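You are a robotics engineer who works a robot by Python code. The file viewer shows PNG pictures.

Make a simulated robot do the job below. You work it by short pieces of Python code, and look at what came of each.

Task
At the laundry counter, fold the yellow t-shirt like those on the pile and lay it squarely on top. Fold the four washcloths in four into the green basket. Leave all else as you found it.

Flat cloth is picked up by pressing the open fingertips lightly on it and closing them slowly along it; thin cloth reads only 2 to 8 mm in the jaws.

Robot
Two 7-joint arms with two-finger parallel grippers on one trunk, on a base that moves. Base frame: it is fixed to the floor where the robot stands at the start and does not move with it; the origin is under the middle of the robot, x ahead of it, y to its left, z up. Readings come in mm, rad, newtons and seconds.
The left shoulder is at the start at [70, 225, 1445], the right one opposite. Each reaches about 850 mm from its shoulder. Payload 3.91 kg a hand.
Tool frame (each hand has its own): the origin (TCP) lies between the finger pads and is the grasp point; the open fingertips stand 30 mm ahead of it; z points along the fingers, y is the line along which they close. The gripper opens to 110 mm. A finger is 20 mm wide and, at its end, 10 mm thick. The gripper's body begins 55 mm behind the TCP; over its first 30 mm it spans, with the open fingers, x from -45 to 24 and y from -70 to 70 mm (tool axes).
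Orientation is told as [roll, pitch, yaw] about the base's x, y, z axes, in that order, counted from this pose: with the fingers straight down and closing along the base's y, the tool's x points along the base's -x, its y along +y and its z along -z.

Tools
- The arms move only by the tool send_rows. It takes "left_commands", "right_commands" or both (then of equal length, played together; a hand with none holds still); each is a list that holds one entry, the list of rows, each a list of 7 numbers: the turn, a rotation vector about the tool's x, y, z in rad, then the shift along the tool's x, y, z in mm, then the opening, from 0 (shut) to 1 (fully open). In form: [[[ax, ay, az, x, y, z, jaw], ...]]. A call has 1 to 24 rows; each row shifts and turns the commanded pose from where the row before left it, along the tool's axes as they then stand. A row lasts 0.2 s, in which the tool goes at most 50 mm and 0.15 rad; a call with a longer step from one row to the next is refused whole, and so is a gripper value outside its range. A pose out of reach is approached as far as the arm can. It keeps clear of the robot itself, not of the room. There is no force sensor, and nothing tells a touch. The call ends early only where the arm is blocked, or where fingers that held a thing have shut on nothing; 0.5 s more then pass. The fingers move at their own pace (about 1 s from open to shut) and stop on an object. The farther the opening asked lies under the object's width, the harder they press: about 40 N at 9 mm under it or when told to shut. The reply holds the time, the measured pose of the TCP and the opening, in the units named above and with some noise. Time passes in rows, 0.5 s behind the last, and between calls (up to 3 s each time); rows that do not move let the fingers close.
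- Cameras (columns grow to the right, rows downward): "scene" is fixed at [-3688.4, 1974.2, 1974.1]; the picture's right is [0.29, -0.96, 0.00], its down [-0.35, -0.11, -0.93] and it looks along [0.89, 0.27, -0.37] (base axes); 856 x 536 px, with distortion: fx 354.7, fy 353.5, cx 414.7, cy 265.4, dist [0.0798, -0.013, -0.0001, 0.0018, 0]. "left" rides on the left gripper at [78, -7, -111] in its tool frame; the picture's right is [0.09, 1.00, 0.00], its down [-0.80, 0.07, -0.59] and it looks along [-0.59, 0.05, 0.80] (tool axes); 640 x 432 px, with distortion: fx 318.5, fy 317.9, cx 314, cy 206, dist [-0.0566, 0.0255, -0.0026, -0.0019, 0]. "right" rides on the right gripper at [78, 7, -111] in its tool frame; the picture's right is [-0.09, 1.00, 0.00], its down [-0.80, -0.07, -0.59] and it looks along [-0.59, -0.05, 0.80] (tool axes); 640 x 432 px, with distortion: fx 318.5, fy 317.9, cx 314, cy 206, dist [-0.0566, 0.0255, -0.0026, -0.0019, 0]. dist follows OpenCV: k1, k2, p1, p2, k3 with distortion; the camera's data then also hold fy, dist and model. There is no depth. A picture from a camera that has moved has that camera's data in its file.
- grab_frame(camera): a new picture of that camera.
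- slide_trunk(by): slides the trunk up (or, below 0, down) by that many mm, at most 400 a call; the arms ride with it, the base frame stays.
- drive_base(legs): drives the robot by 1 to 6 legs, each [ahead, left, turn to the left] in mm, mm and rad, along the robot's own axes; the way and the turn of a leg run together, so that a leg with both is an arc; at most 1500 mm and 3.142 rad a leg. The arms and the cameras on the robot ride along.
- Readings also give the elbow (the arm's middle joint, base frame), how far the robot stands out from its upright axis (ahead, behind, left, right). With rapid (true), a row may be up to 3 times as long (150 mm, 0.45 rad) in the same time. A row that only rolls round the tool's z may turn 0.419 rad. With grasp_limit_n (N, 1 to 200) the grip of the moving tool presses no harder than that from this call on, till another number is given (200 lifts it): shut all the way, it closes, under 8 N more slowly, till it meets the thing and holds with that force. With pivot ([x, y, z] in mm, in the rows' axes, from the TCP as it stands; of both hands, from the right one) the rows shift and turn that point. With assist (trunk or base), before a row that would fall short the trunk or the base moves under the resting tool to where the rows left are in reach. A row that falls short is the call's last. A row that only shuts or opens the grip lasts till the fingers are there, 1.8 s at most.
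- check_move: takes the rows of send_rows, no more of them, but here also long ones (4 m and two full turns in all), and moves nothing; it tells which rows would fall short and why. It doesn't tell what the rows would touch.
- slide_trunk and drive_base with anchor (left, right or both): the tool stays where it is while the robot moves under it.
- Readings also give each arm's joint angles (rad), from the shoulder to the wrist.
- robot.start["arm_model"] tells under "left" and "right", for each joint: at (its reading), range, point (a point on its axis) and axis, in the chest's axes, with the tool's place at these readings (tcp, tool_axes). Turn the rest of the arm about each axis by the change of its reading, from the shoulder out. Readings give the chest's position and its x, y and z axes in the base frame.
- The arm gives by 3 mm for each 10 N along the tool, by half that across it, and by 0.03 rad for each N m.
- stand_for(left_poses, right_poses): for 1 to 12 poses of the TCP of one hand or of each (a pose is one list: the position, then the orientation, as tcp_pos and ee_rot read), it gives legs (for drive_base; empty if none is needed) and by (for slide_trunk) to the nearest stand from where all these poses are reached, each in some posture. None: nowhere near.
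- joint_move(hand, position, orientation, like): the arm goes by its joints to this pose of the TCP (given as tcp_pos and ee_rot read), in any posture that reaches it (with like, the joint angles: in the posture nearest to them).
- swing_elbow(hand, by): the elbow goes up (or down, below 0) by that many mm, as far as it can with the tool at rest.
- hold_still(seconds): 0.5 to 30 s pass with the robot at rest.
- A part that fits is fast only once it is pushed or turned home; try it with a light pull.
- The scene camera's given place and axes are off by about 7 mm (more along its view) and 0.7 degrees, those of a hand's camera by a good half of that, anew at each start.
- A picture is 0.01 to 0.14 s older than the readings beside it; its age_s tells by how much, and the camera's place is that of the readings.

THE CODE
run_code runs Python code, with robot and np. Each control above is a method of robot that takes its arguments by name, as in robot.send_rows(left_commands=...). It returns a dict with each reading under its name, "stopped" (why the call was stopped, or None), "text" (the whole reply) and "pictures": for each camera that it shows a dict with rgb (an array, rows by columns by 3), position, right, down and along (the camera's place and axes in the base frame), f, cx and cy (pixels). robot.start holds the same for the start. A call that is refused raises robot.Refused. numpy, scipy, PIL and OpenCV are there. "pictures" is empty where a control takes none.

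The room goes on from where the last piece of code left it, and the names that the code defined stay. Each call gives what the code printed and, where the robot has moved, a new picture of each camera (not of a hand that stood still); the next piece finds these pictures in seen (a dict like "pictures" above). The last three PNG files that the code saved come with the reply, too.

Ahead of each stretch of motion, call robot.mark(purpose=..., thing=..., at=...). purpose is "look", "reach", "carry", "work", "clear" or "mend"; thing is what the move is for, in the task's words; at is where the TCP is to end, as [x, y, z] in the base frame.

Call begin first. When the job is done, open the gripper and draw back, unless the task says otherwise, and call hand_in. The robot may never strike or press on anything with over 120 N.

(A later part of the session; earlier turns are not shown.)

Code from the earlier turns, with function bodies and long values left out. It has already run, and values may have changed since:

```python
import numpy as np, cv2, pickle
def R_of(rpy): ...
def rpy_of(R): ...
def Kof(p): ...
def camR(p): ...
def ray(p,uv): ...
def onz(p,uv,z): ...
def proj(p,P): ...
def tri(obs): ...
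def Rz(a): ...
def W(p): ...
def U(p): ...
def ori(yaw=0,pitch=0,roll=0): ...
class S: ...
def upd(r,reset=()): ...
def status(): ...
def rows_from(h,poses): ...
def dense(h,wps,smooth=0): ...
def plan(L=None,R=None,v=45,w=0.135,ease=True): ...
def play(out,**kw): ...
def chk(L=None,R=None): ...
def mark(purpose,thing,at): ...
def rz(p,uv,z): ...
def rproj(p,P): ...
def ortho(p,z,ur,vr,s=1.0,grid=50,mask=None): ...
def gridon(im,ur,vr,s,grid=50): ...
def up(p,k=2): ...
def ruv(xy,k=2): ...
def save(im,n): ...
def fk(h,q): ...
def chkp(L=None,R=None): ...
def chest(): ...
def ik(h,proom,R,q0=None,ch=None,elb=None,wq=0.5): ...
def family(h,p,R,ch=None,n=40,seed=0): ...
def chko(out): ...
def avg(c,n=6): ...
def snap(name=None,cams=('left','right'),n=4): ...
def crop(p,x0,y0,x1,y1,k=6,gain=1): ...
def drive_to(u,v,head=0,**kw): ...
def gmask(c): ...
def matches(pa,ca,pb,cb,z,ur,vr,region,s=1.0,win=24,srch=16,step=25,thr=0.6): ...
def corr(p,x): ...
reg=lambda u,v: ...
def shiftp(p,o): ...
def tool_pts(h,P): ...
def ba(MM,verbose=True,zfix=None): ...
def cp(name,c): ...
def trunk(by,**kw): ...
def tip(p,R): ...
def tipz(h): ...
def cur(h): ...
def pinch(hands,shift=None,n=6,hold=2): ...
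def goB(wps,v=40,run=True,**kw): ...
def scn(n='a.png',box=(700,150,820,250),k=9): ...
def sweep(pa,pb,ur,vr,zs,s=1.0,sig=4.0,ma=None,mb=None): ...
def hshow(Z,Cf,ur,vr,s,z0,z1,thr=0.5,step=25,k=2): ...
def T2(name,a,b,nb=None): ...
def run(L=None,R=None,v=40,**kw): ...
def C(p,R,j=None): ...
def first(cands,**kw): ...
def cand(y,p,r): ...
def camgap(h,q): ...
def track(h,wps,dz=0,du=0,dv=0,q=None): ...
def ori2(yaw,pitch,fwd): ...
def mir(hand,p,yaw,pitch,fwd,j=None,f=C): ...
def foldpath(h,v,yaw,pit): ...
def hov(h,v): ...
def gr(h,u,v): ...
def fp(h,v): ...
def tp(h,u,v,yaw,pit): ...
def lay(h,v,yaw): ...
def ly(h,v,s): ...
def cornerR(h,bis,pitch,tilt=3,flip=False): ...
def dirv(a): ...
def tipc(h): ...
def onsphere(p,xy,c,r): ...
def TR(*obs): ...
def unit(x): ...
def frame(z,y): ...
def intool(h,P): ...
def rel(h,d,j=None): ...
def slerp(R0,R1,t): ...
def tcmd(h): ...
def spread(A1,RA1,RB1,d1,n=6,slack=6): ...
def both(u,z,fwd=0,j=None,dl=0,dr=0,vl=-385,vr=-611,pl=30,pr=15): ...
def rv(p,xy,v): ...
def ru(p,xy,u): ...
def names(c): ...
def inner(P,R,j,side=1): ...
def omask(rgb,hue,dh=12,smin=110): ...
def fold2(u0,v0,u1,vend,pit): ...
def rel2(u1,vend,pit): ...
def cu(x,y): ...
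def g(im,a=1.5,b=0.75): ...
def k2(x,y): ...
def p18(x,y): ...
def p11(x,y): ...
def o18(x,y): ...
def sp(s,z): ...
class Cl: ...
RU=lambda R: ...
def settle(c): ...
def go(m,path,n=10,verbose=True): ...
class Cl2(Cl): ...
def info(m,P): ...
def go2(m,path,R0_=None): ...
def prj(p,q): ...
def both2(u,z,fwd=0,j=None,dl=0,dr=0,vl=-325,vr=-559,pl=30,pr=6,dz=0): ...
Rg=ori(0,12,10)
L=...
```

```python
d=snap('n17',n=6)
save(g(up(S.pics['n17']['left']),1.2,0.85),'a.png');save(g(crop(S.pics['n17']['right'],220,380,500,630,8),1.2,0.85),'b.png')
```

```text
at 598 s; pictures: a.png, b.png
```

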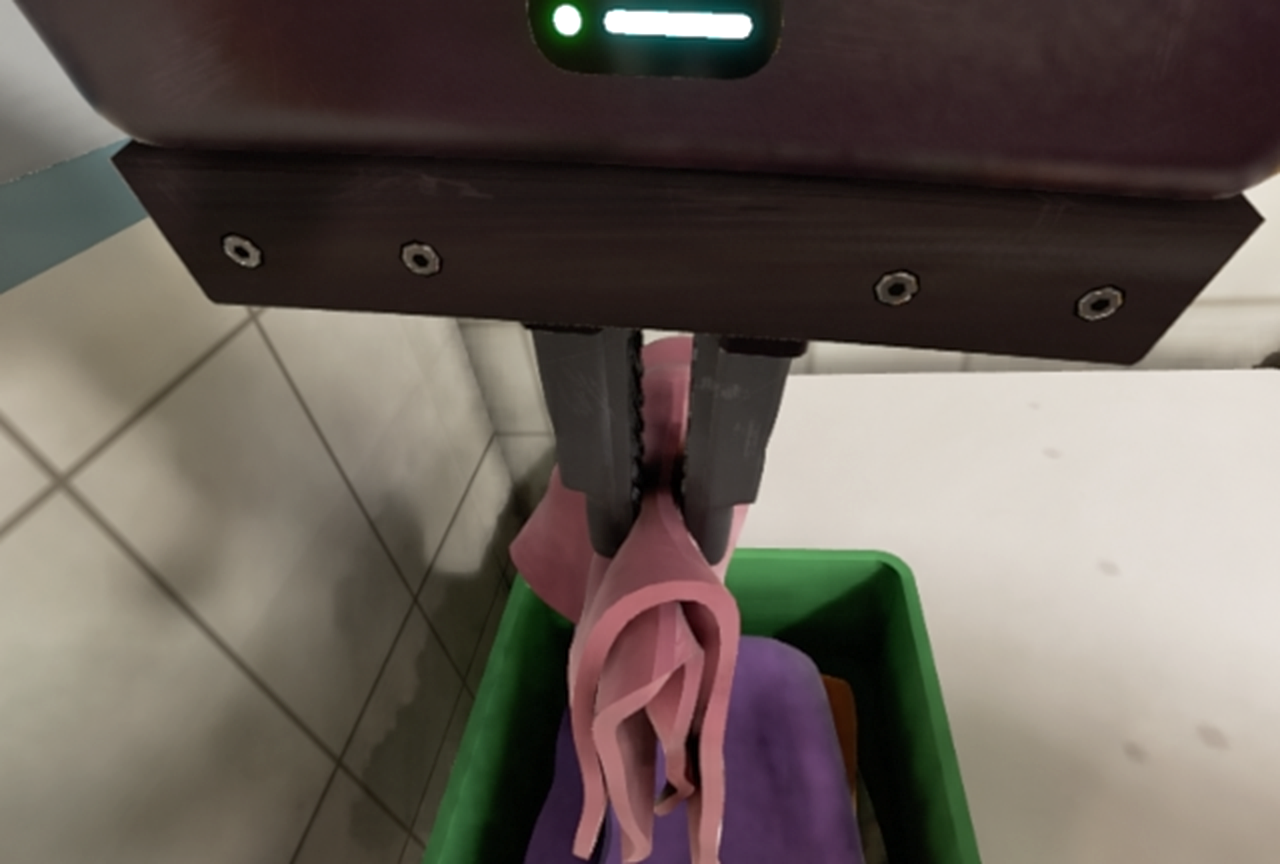

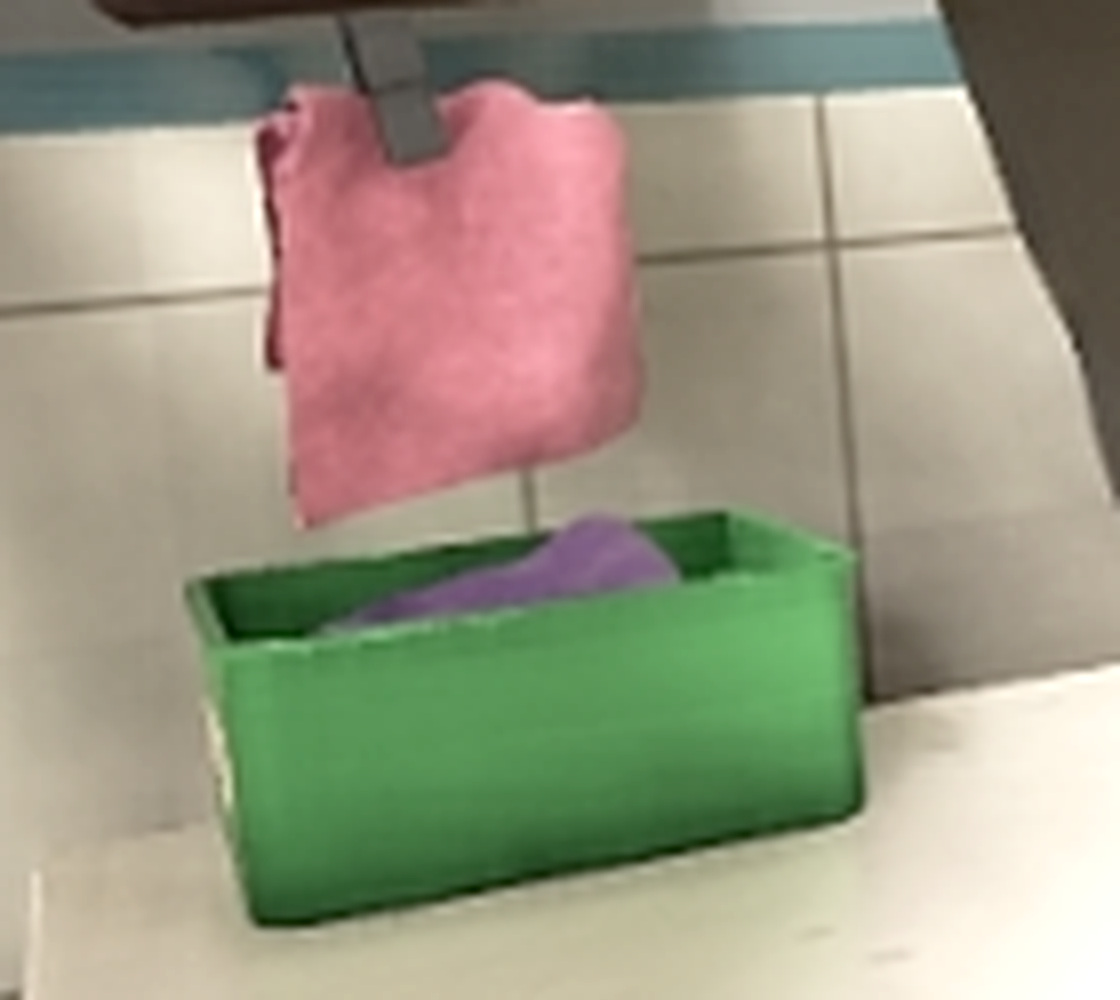

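```python
pr=cp('n17','right');print(tipc('left'))
for xy in [(296,511),(380,485),(293,402),(375,408),(324,420)]:
    print(xy,[rv(pr,xy,v).round() for v in (225,250)])
pl=cp('n17','left')
print([rz(pl,ruv((512,550)),z)[0].round() for z in (990,1010,1030)])
print([rz(pl,ruv((760,638)),z)[0].round() for z in (940,950,960)],[rz(pl,ruv((850,800)),z)[0].round() for z in (920,930,940)])
print([rz(pl,ruv(xy),942)[0].round() for xy in [(905,560),(975,860),(515,580),(425,860),(800,550)]])
```

```text
[ 704.73921062  237.47364249 1096.41201206]
(296, 511) [array([659., 225., 980.]), array([660., 250., 977.])]
(380, 485) [array([ 773.,  225., 1003.]), array([ 778.,  250., 1001.])]
(293, 402) [array([ 668.,  225., 1132.]), array([ 670.,  250., 1134.])]
(375, 408) [array([ 776.,  225., 1118.]), array([ 780.,  250., 1119.])]
(324, 420) [array([ 706.,  225., 1104.]), array([ 708.,  250., 1105.])]
[array([785., 326., 990.]), array([ 768.,  316., 1010.]), array([ 751.,  306., 1030.])]
[array([776., 212., 940.]), array([769., 212., 950.]), array([763., 212., 960.])] [array([712., 175., 920.]), array([708., 176., 930.]), array([704., 177., 940.])]
[array([824., 137., 942.]), array([686., 136., 942.]), array([804., 343., 942.]), array([667., 341., 942.]), array([829., 190., 942.])]
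at 598 s; pictures: none, as the robot has not moved
```

```python
L=[C([701,266,1085],ori(0,13,12)),C([699,287,1060],ori(0,14,16)),C([698,279,1034],ori(0,15,18)),C([699,252,1002],ori(0,16,16)),C([700,223,968],ori(0,17,12)),C([701,195,945],ori(0,17,8))]
print(run(L,None,v=20));status();print(tipc('left'))
d=snap('n18',n=6)
save(g(up(S.pics['n18']['left']),1.2,0.85),'a.png');save(g(crop(S.pics['n18']['right'],220,380,500,630,8),1.2,0.85),'b.png')
```

```text
True
left room [691.4 189.9 971.5] err [-0.9 -1.  -1.9] rot err 0.005 grip 8.9 elb [ 400.  150. 1415.] q [ 1.25  1.4  -1.98  1.44 -0.55 -0.13  1.65]
right room [ 677.7 -667.6 1062.5] err [-0.8 -2.7  1.2] rot err 0.004 grip 39.5 elb [ 356. -892. 1429.] q [ 1.16  1.55 -1.89  1.88 -0.24  0.4   0.85]
base room [ 266. -368.] head 0.2 chest z 1444.4 t 601.5 stopped None
[699.94308399 194.06835866 943.05955955]
at 602 s; pictures: scene, left, a.png, b.png
```

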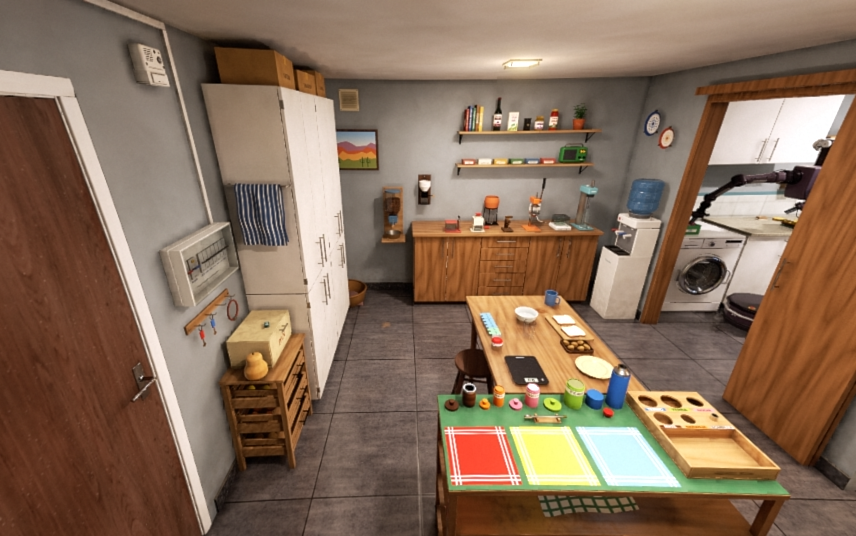

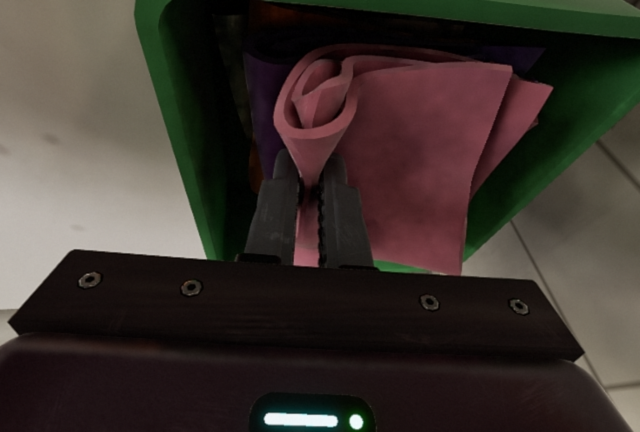

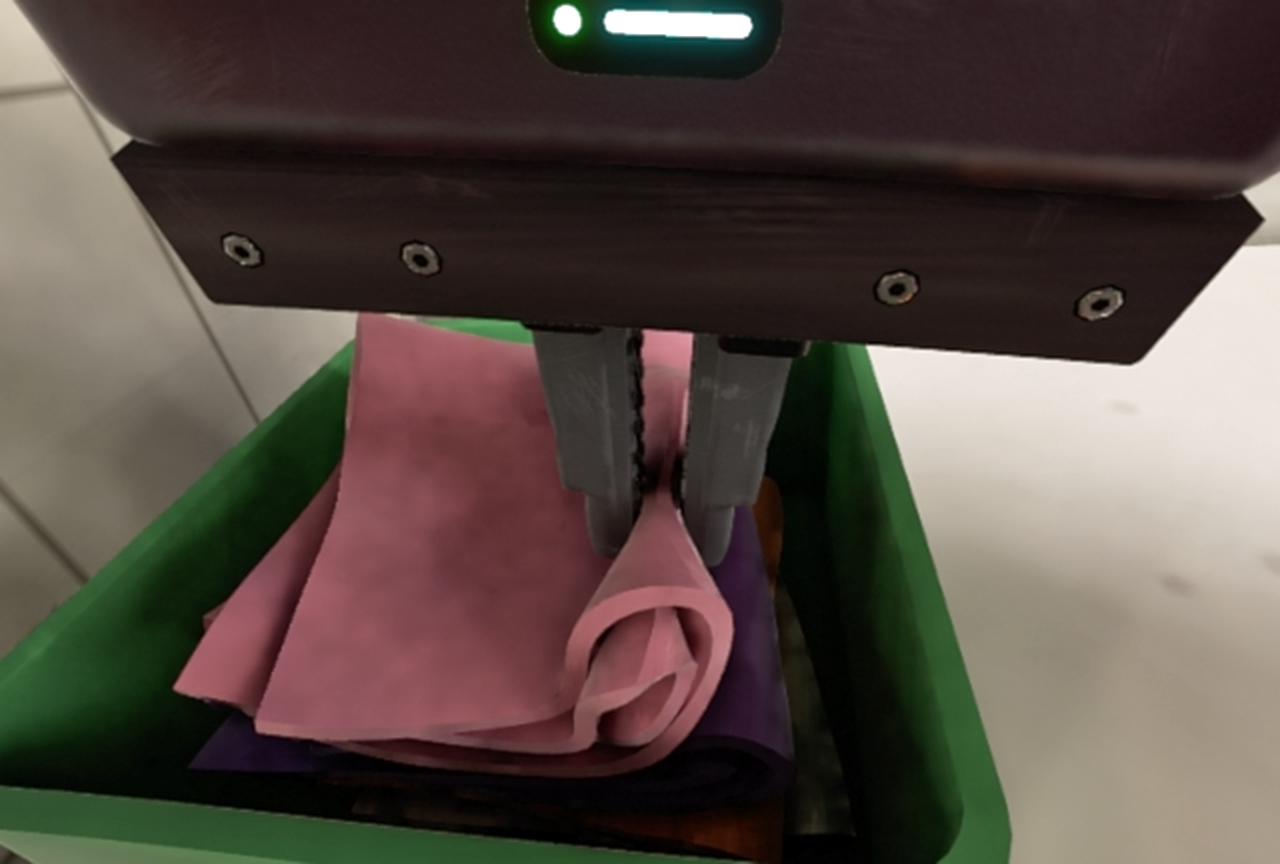

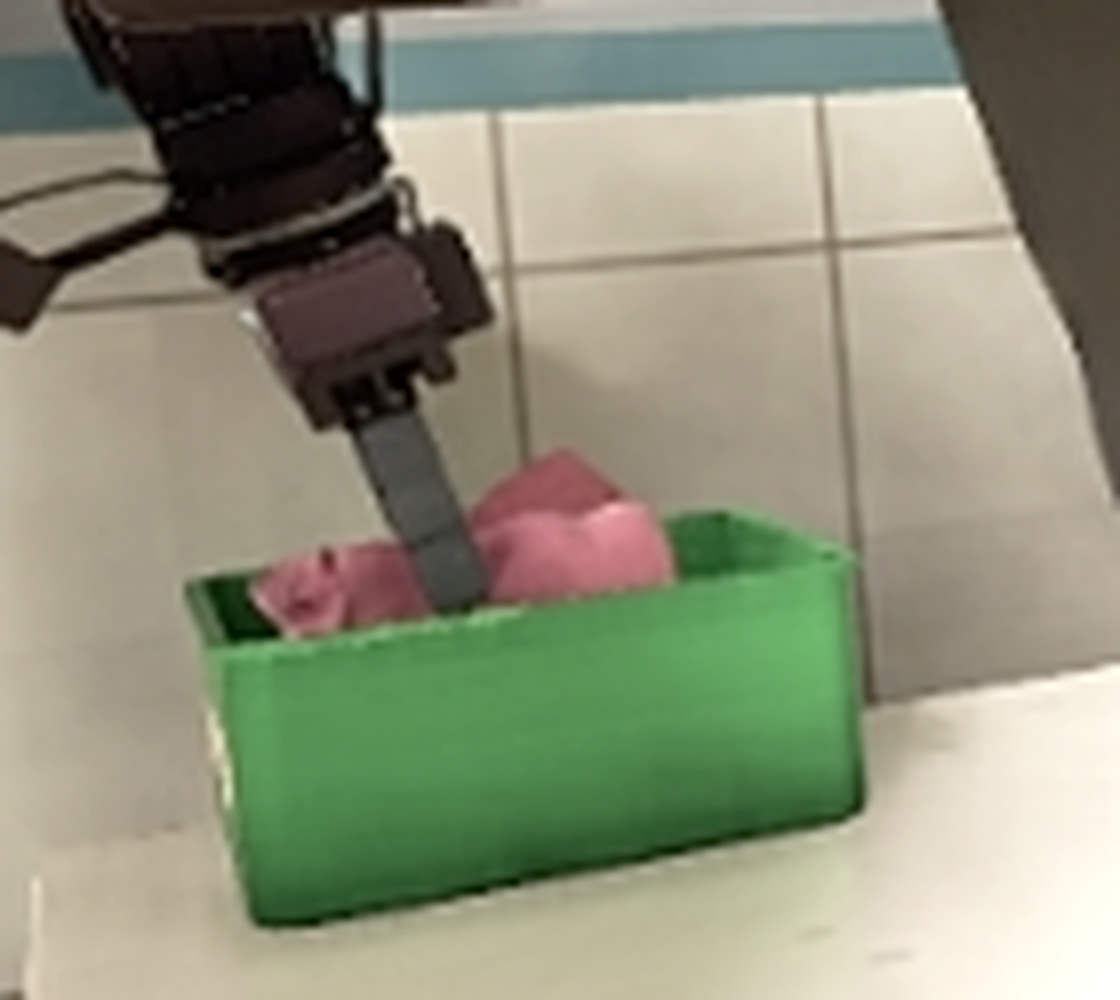

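```python
mark('clear','pink washcloth',[700,205,1055])
Lr=[C([701,192,942],ori(0,17,8),0.16),C([701,188,942],ori(0,17,7),0.25),C([701,185,944],ori(0,17,6),0.34),C([701,184,947],ori(0,17,6),0.36),C([700,184,958],ori(0,17,5),0.36)]
play({'left':[(W(p),R,j) for p,R,j in Lr]})
print(run([C([700,188,985],ori(0,15,3),0.38),C([712,215,1030],ori(0,12,0),0.5)],None,v=25));status()
```

```text
True
left room [ 704.2  214.4 1058.1] err [-1.6 -0.6 -1.2] rot err 0.006 grip 54.8 elb [ 388.  154. 1431.] q [ 1.41  1.45 -1.83  1.34 -0.95  0.1   1.5 ]
right room [ 677.6 -667.3 1062.7] err [-0.9 -2.3  1.4] rot err 0.004 grip 39.5 elb [ 356. -892. 1429.] q [ 1.16  1.55 -1.89  1.88 -0.24  0.4   0.85]
base room [ 266. -368.] head 0.2 chest z 1444.4 t 604.7 stopped None
at 605 s; pictures: scene, left
```

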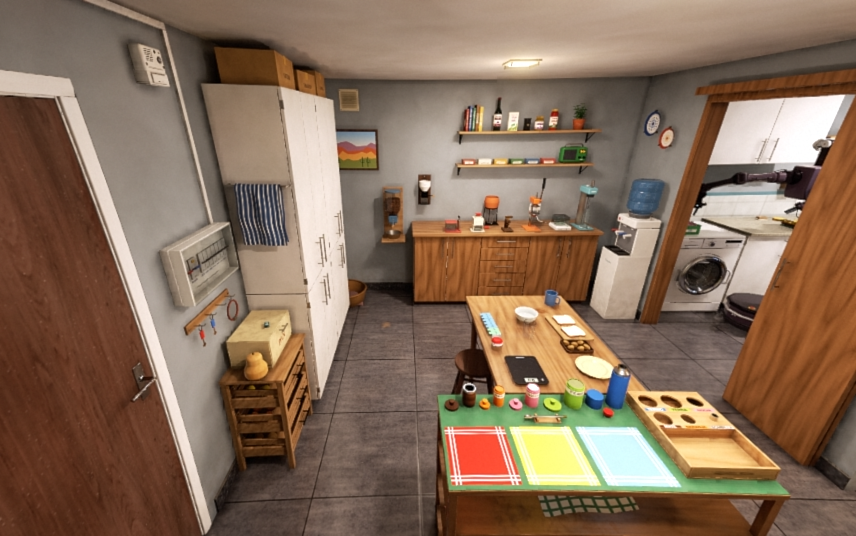

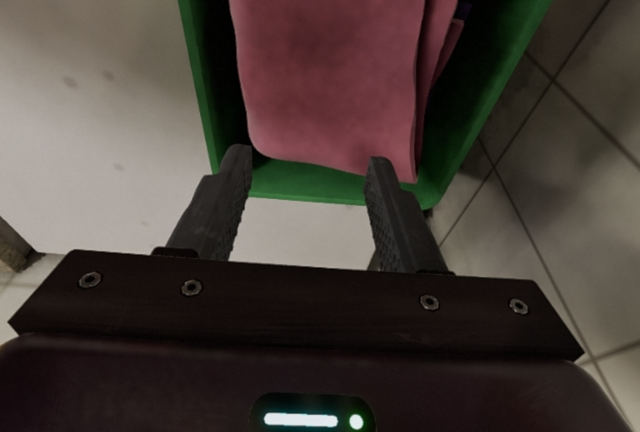

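```python
d=snap('n19',n=8)
save(g(up(S.pics['n19']['left']),1.2,0.85),'a.png');save(g(crop(S.pics['n19']['right'],220,380,500,630,8),1.2,0.85),'b.png')
save(g(ortho(cp('n19','left'),950,(600,860),(110,370),3,50),1.2,0.85),'c.png')
```

```text
at 605 s; pictures: a.png, b.png, c.png
```

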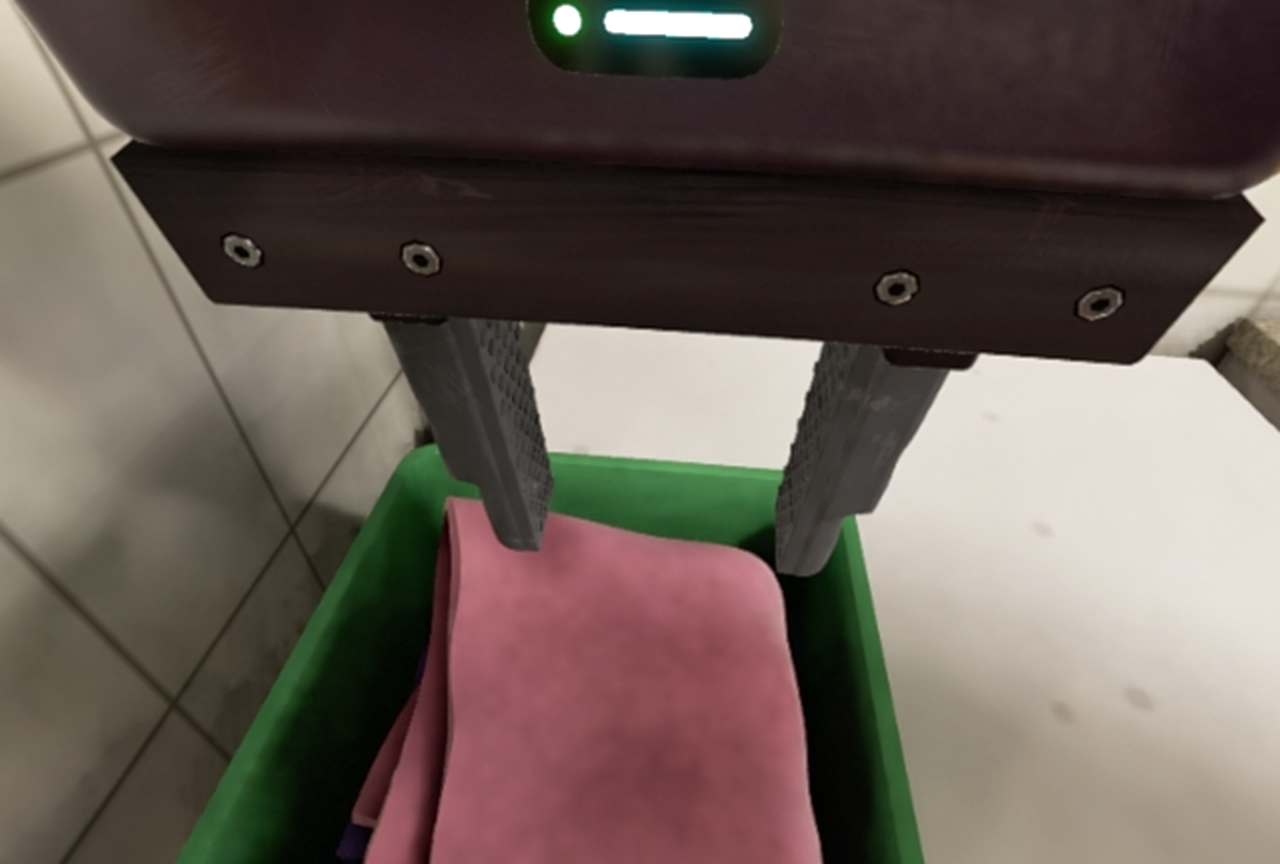

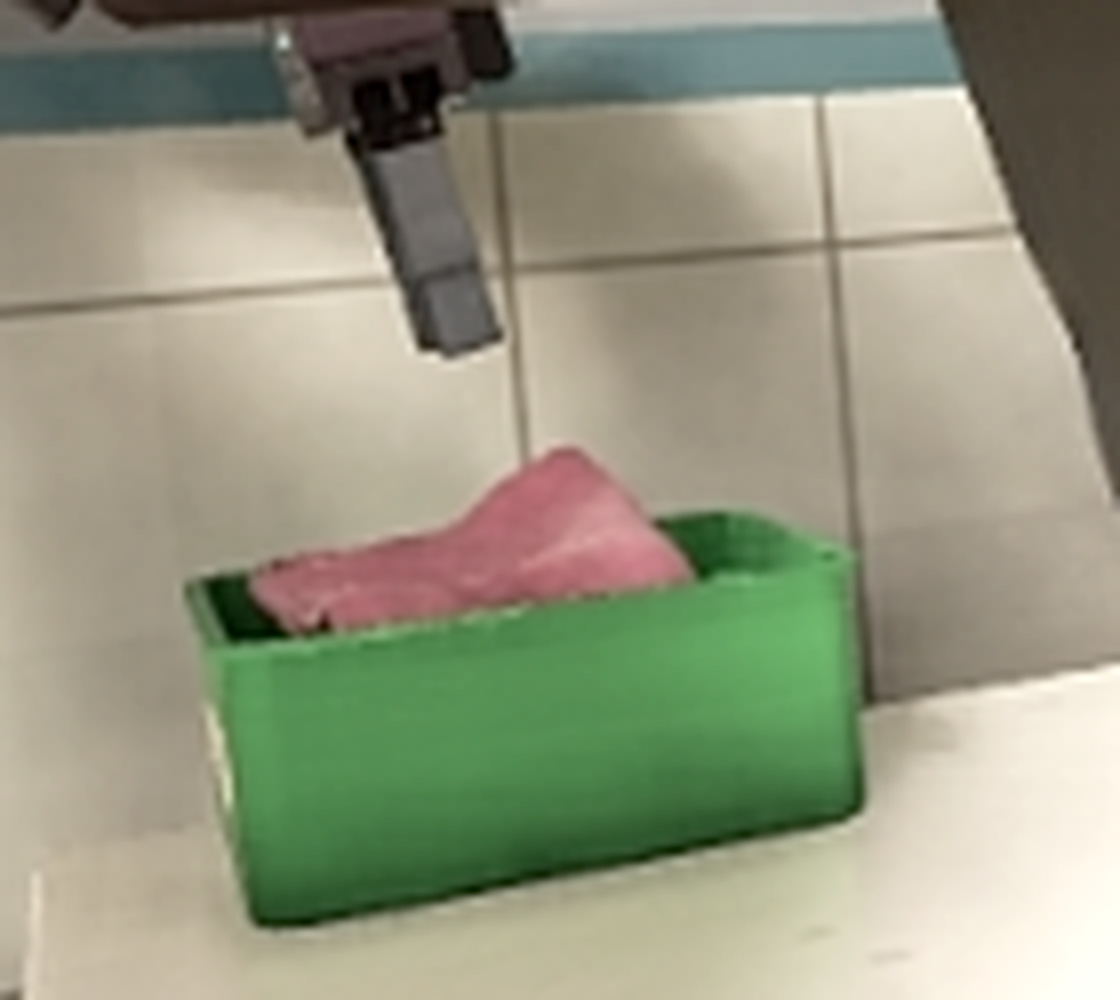

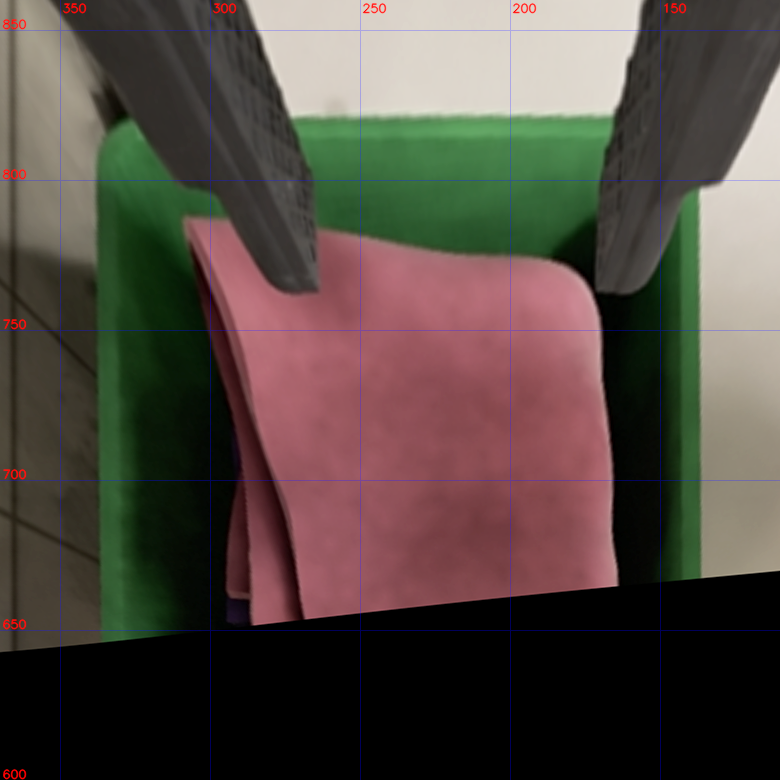

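```python
print(T2('n19',(448,498),(361,492)))
mark('work','washcloths in the green basket',[748,240,963])
Rp=ori(0,8,0)
print(run([C([746,238,1000],Rp,0.6),C([750,240,965],Rp,0.6),C([750,240,934],Rp,0.6)],None,v=14));status();print(tipc('left'))
d=snap('n20',n=4)
save(g(up(S.pics['n20']['left']),1.2,0.85),'a.png');save(g(crop(S.pics['n20']['right'],220,380,500,630,8),1.2,0.85),'b.png')
```

```text
(array([753.4, 288.9, 989.2]), 2.6)
True
left room [745.1 239.3 962.9] err [-0.7 -0.7 -0.8] rot err 0.008 grip 65.8 elb [ 491.  106. 1376.] q [ 1.2   1.03 -1.95  0.74 -0.77  0.37  1.49]
right room [ 677.6 -667.7 1062.5] err [-0.9 -2.8  1.2] rot err 0.004 grip 39.5 elb [ 356. -892. 1429.] q [ 1.16  1.55 -1.89  1.88 -0.24  0.4   0.84]
base room [ 266. -368.] head 0.2 chest z 1444.9 t 607.1 stopped None
[749.36426627 239.06258784 933.20694015]
at 607 s; pictures: scene, left, a.png, b.png
```

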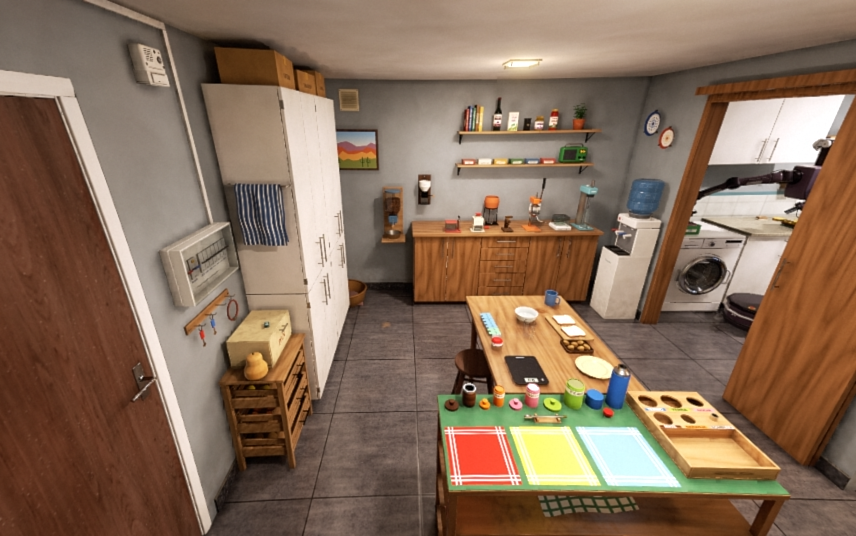

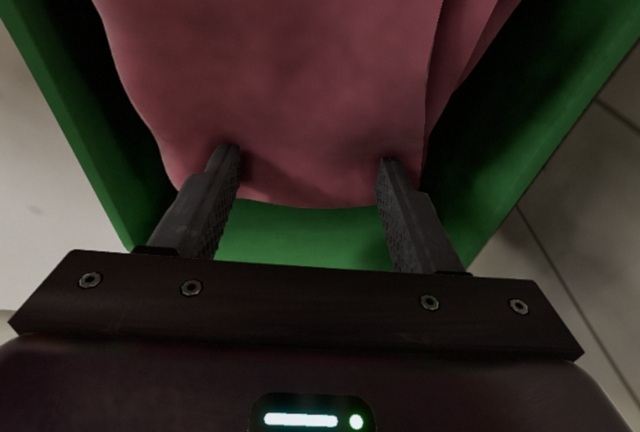

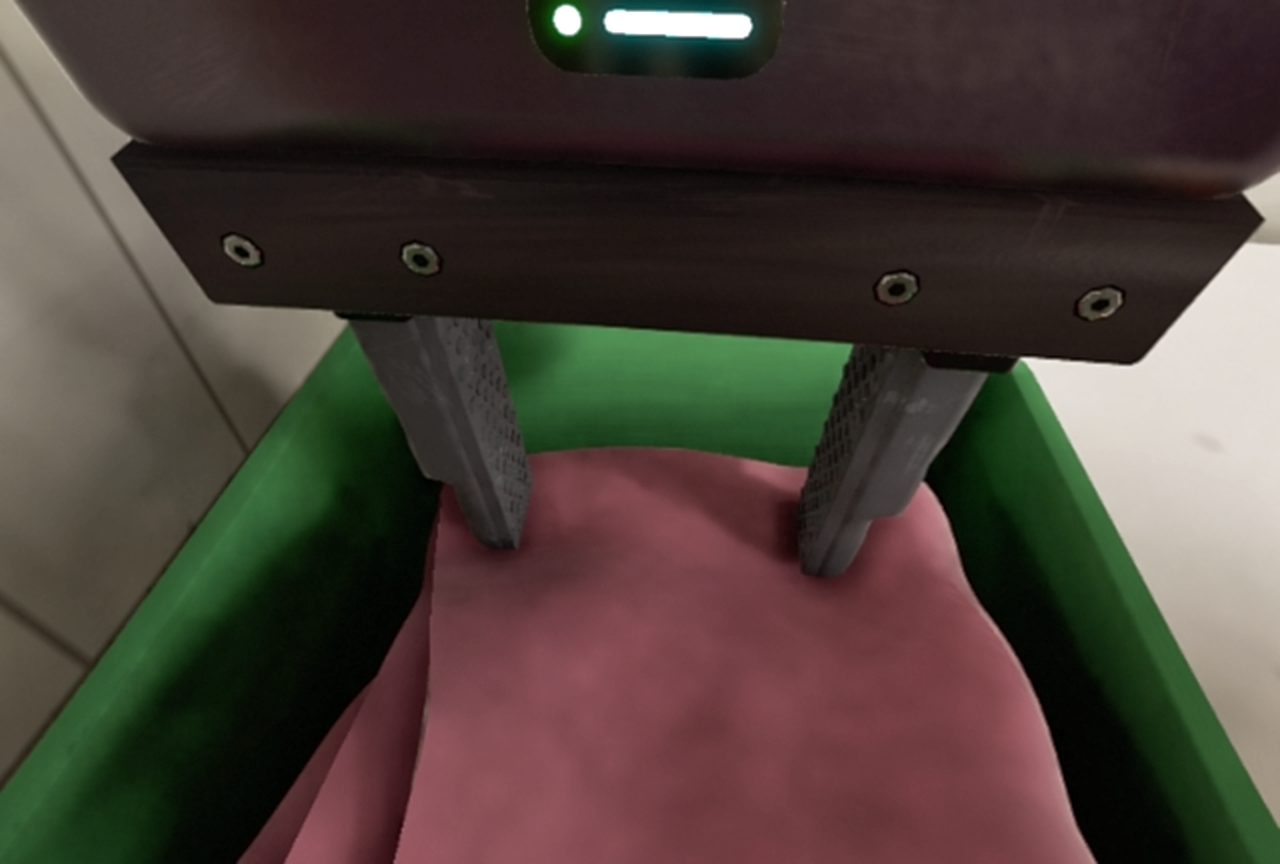

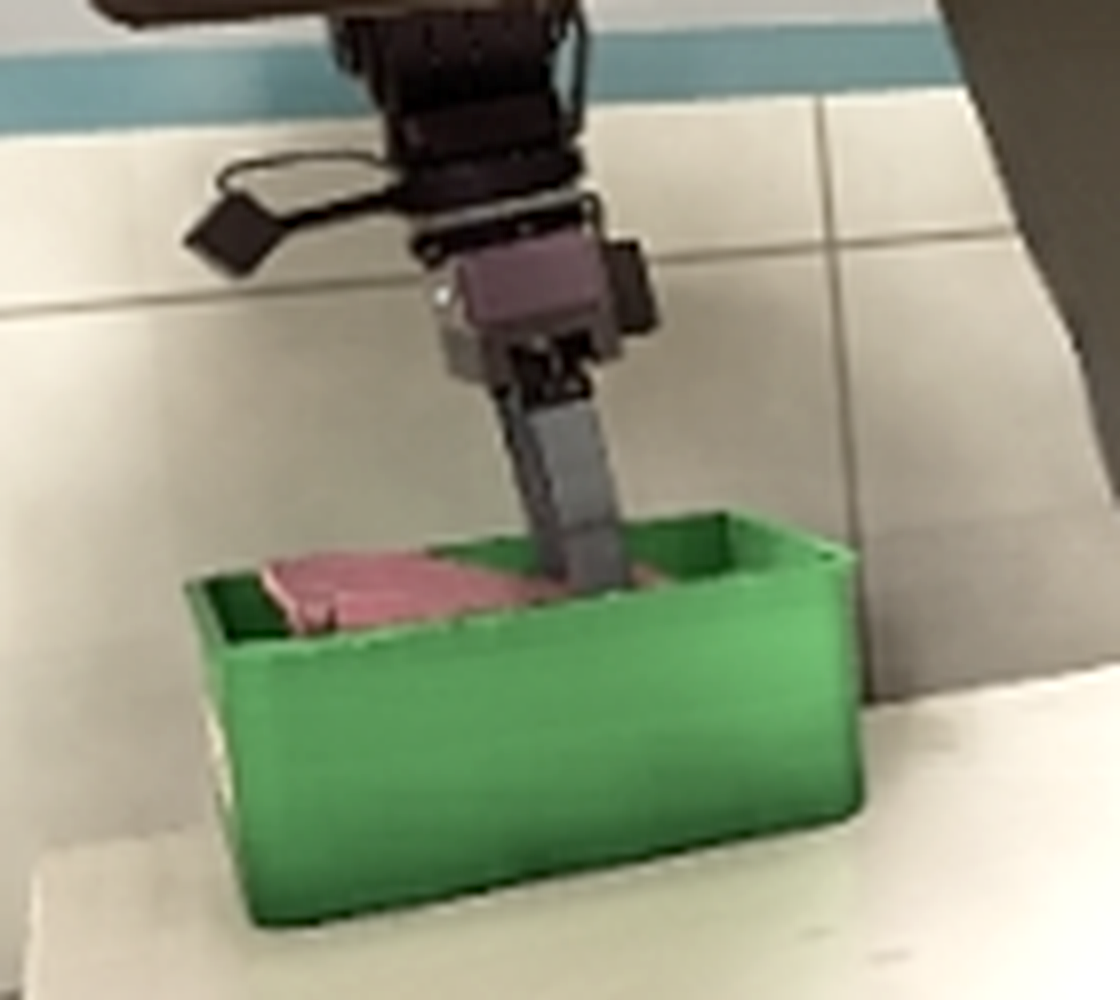

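```python
out={'left':[(W(p),R,j) for p,R,j in [C([751,240,z],Rp,0.6) for z in (928,922,917,914,914,914)]]}
play(out);print(tipc('left'));status()
d=snap('n21',('left',),n=2)
save(g(up(S.pics['n21']['left']),1.2,0.85),'c.png')
mark('clear','washcloths in the green basket',[690,215,1090])
print(run([C([750,240,945],Rp,0.6),C([742,238,1000],Rp,0.6),C([695,222,1060],ori(0,8,0),0.7)],None,v=22));status()
```

```text
[751.69649002 239.04115994 916.4242788 ]
left room [747.3 239.2 946.1] err [ 0.5 -0.8  2.4] rot err 0.01 grip 65.6 elb [ 502.   94. 1361.] q [ 1.14  0.96 -1.95  0.63 -0.73  0.42  1.5 ]
right room [ 677.2 -668.9 1062.2] err [-1.3 -4.   0.9] rot err 0.004 grip 39.5 elb [ 356. -892. 1429.] q [ 1.16  1.55 -1.89  1.88 -0.24  0.4   0.85]
base room [ 266. -368.] head 0.2 chest z 1444.9 t 608.4 stopped None
True
left room [ 689.8  222.  1088.9] err [-1.1  0.  -0.8] rot err 0.007 grip 76.8 elb [ 386.  154. 1439.] q [ 1.57  1.47 -1.89  1.32 -1.12  0.1   1.46]
right room [ 677.1 -667.5 1062.8] err [-1.4 -2.6  1.5] rot err 0.004 grip 39.5 elb [ 356. -892. 1429.] q [ 1.16  1.55 -1.89  1.88 -0.23  0.4   0.85]
base room [ 266. -368.] head 0.2 chest z 1445.3 t 610.7 stopped None
at 611 s; pictures: scene, left, c.png
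```

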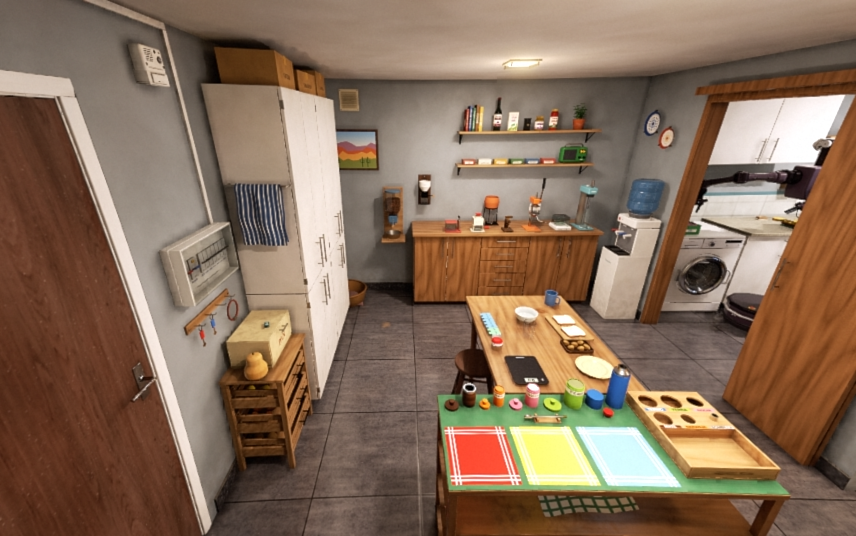

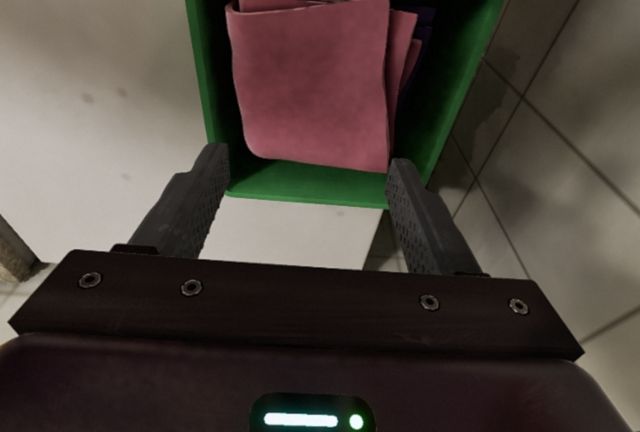

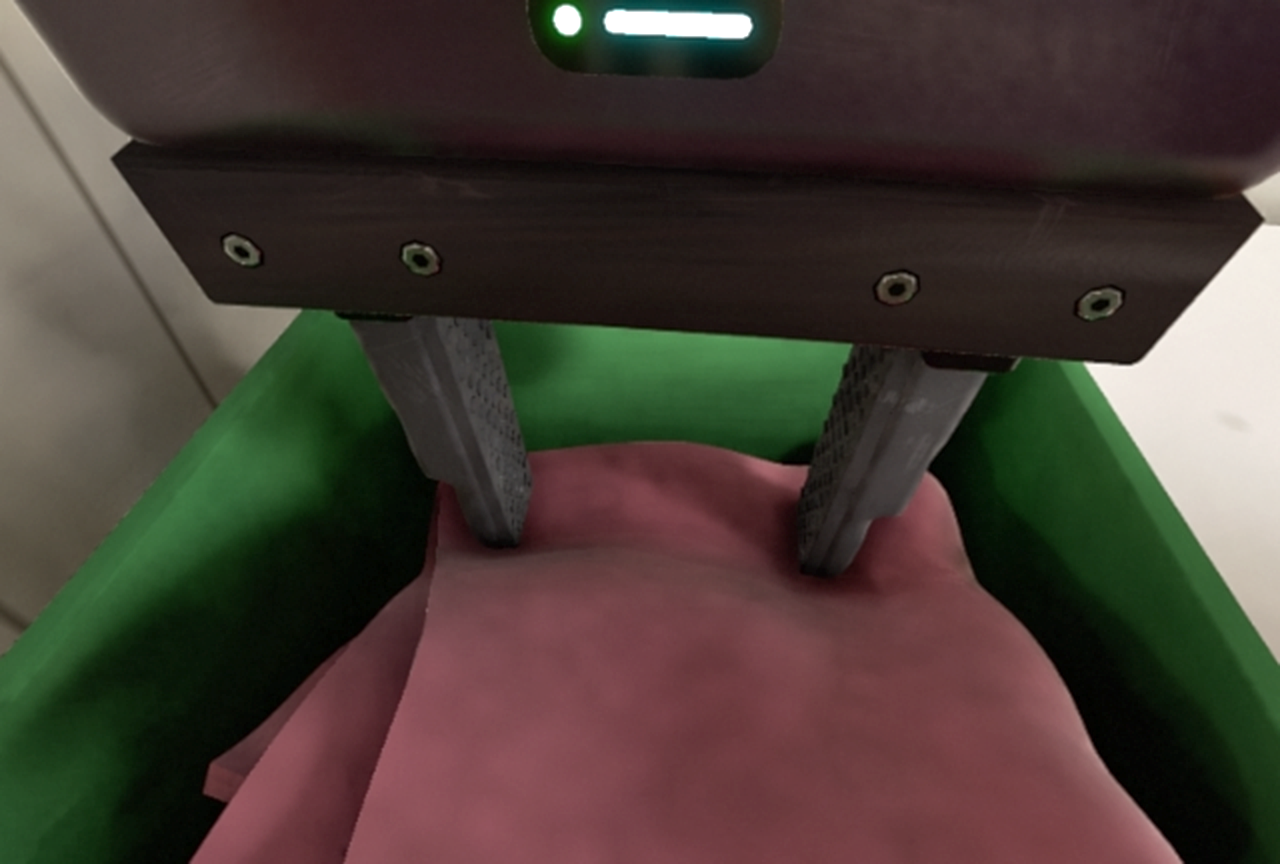

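```python
d=snap('n22',n=8)
save(g(up(S.pics['n22']['left']),1.2,0.85),'a.png');save(g(crop(S.pics['n22']['right'],220,380,500,630,8),1.2,0.85),'b.png')
save(g(ortho(cp('n22','left'),945,(600,860),(110,370),3,50),1.2,0.85),'c.png')
```

```text
at 611 s; pictures: a.png, b.png, c.png
```

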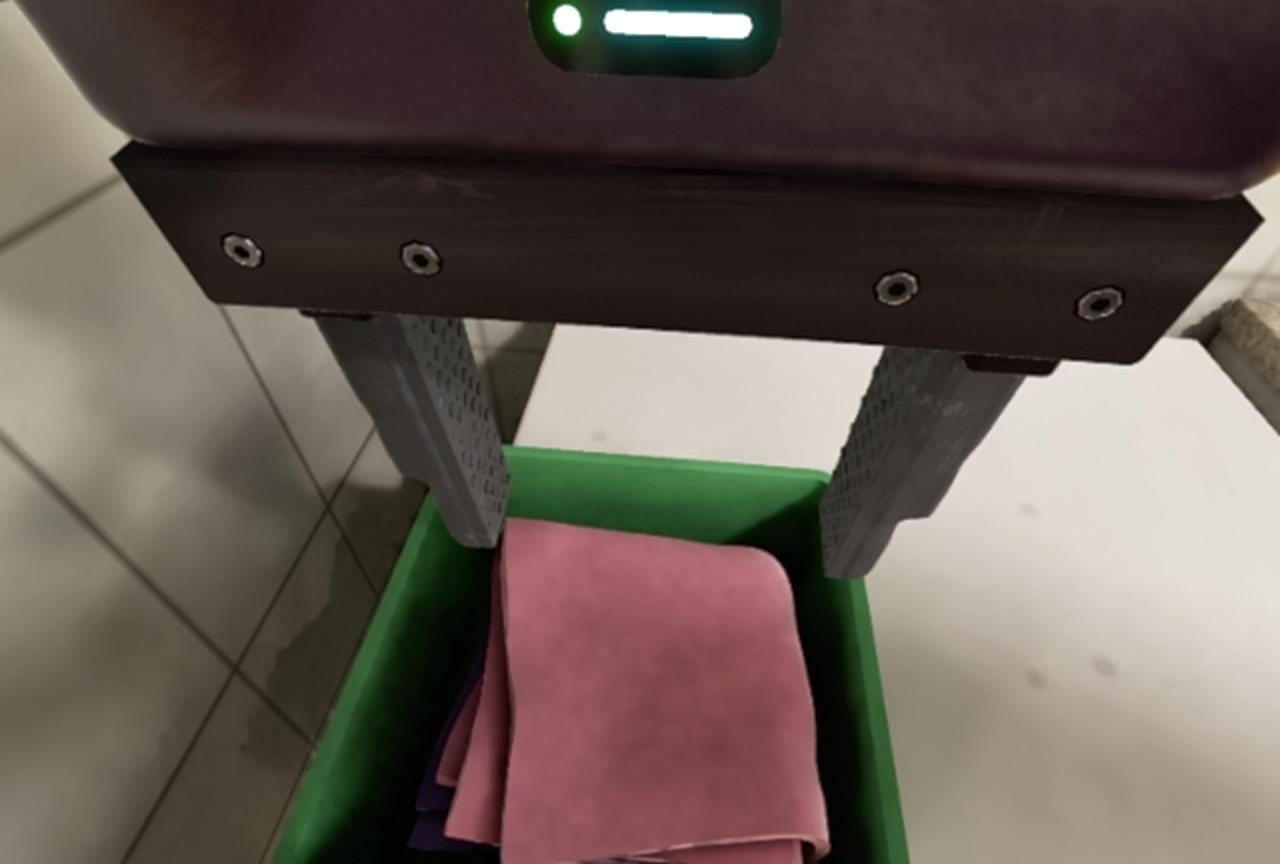

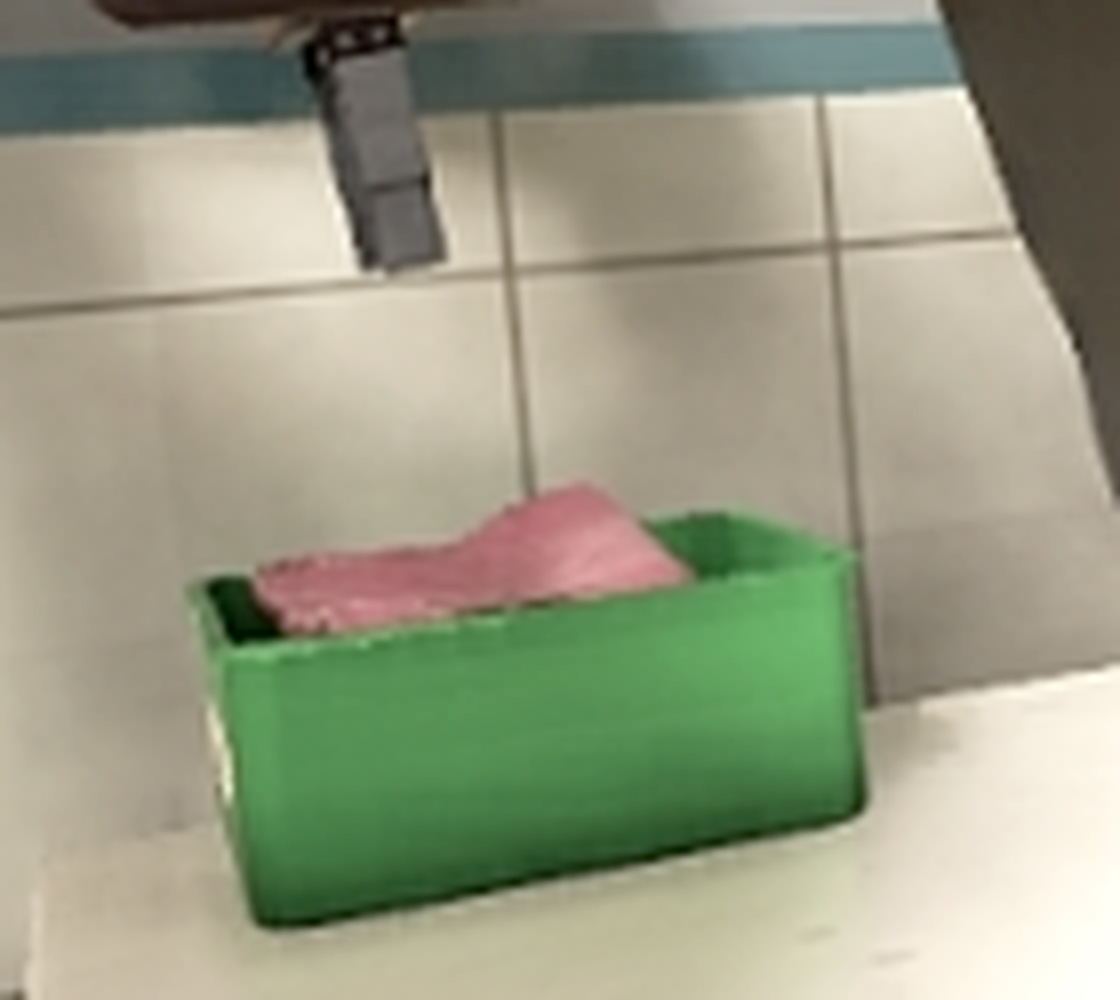

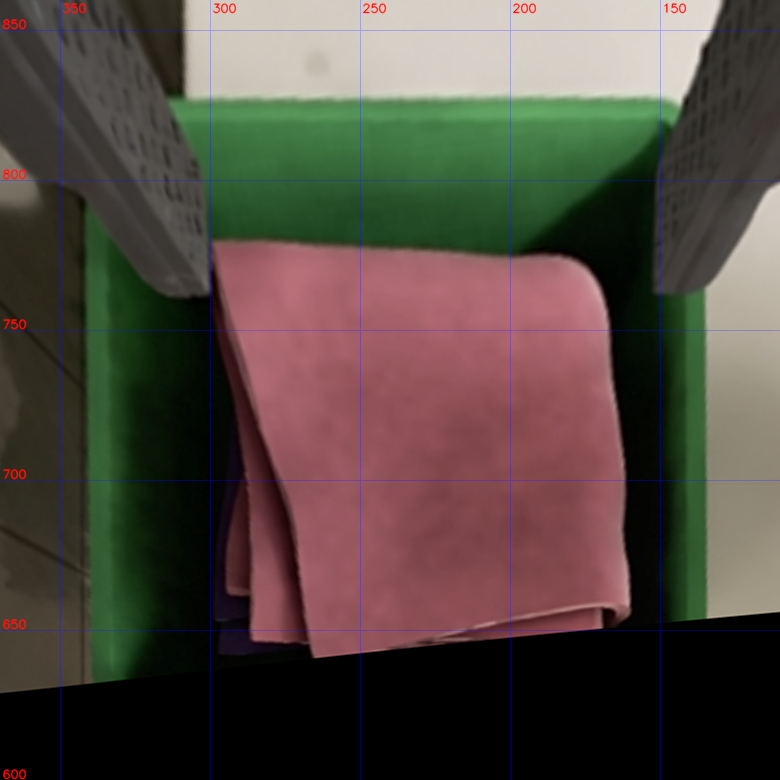

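```python
mark('clear','washcloths and yellow t-shirt',[630,190,1160])
L=[C([668,208,1100],ori(0,6,0),0.85),C([640,190,1130],ori(0,4,0),1.0)]
Rr=[C([665,-700,1105],ori(28,26),0.7),C([635,-760,1160],ori(-8,4),1.0)]
print(run(L,Rr,v=36));status()
d=snap('z1',n=6)
save(g(up(S.pics['z1']['left']),1.2,0.85),'a.png');save(up(S.pics['z1']['right']),'b.png');scn('c.png',(660,150,830,330),7)
```

```text
True
left room [ 636.8  189.8 1158.5] err [-1.1 -0.2 -1.4] rot err 0.007 grip 109.8 elb [ 330.  158. 1438.] q [ 1.81  1.66 -1.86  1.61 -1.45 -0.02  1.53]
right room [ 632.2 -760.9 1190.5] err [-0.7 -1.2  0.6] rot err 0.006 grip 109.9 elb [ 363. -874. 1545.] q [-0.08  1.92 -0.1   2.16 -1.17  0.14  2.34]
base room [ 266. -368.] head 0.2 chest z 1444.6 t 616.6 stopped None
at 617 s; pictures: scene, right, left, a.png, b.png, c.png
```

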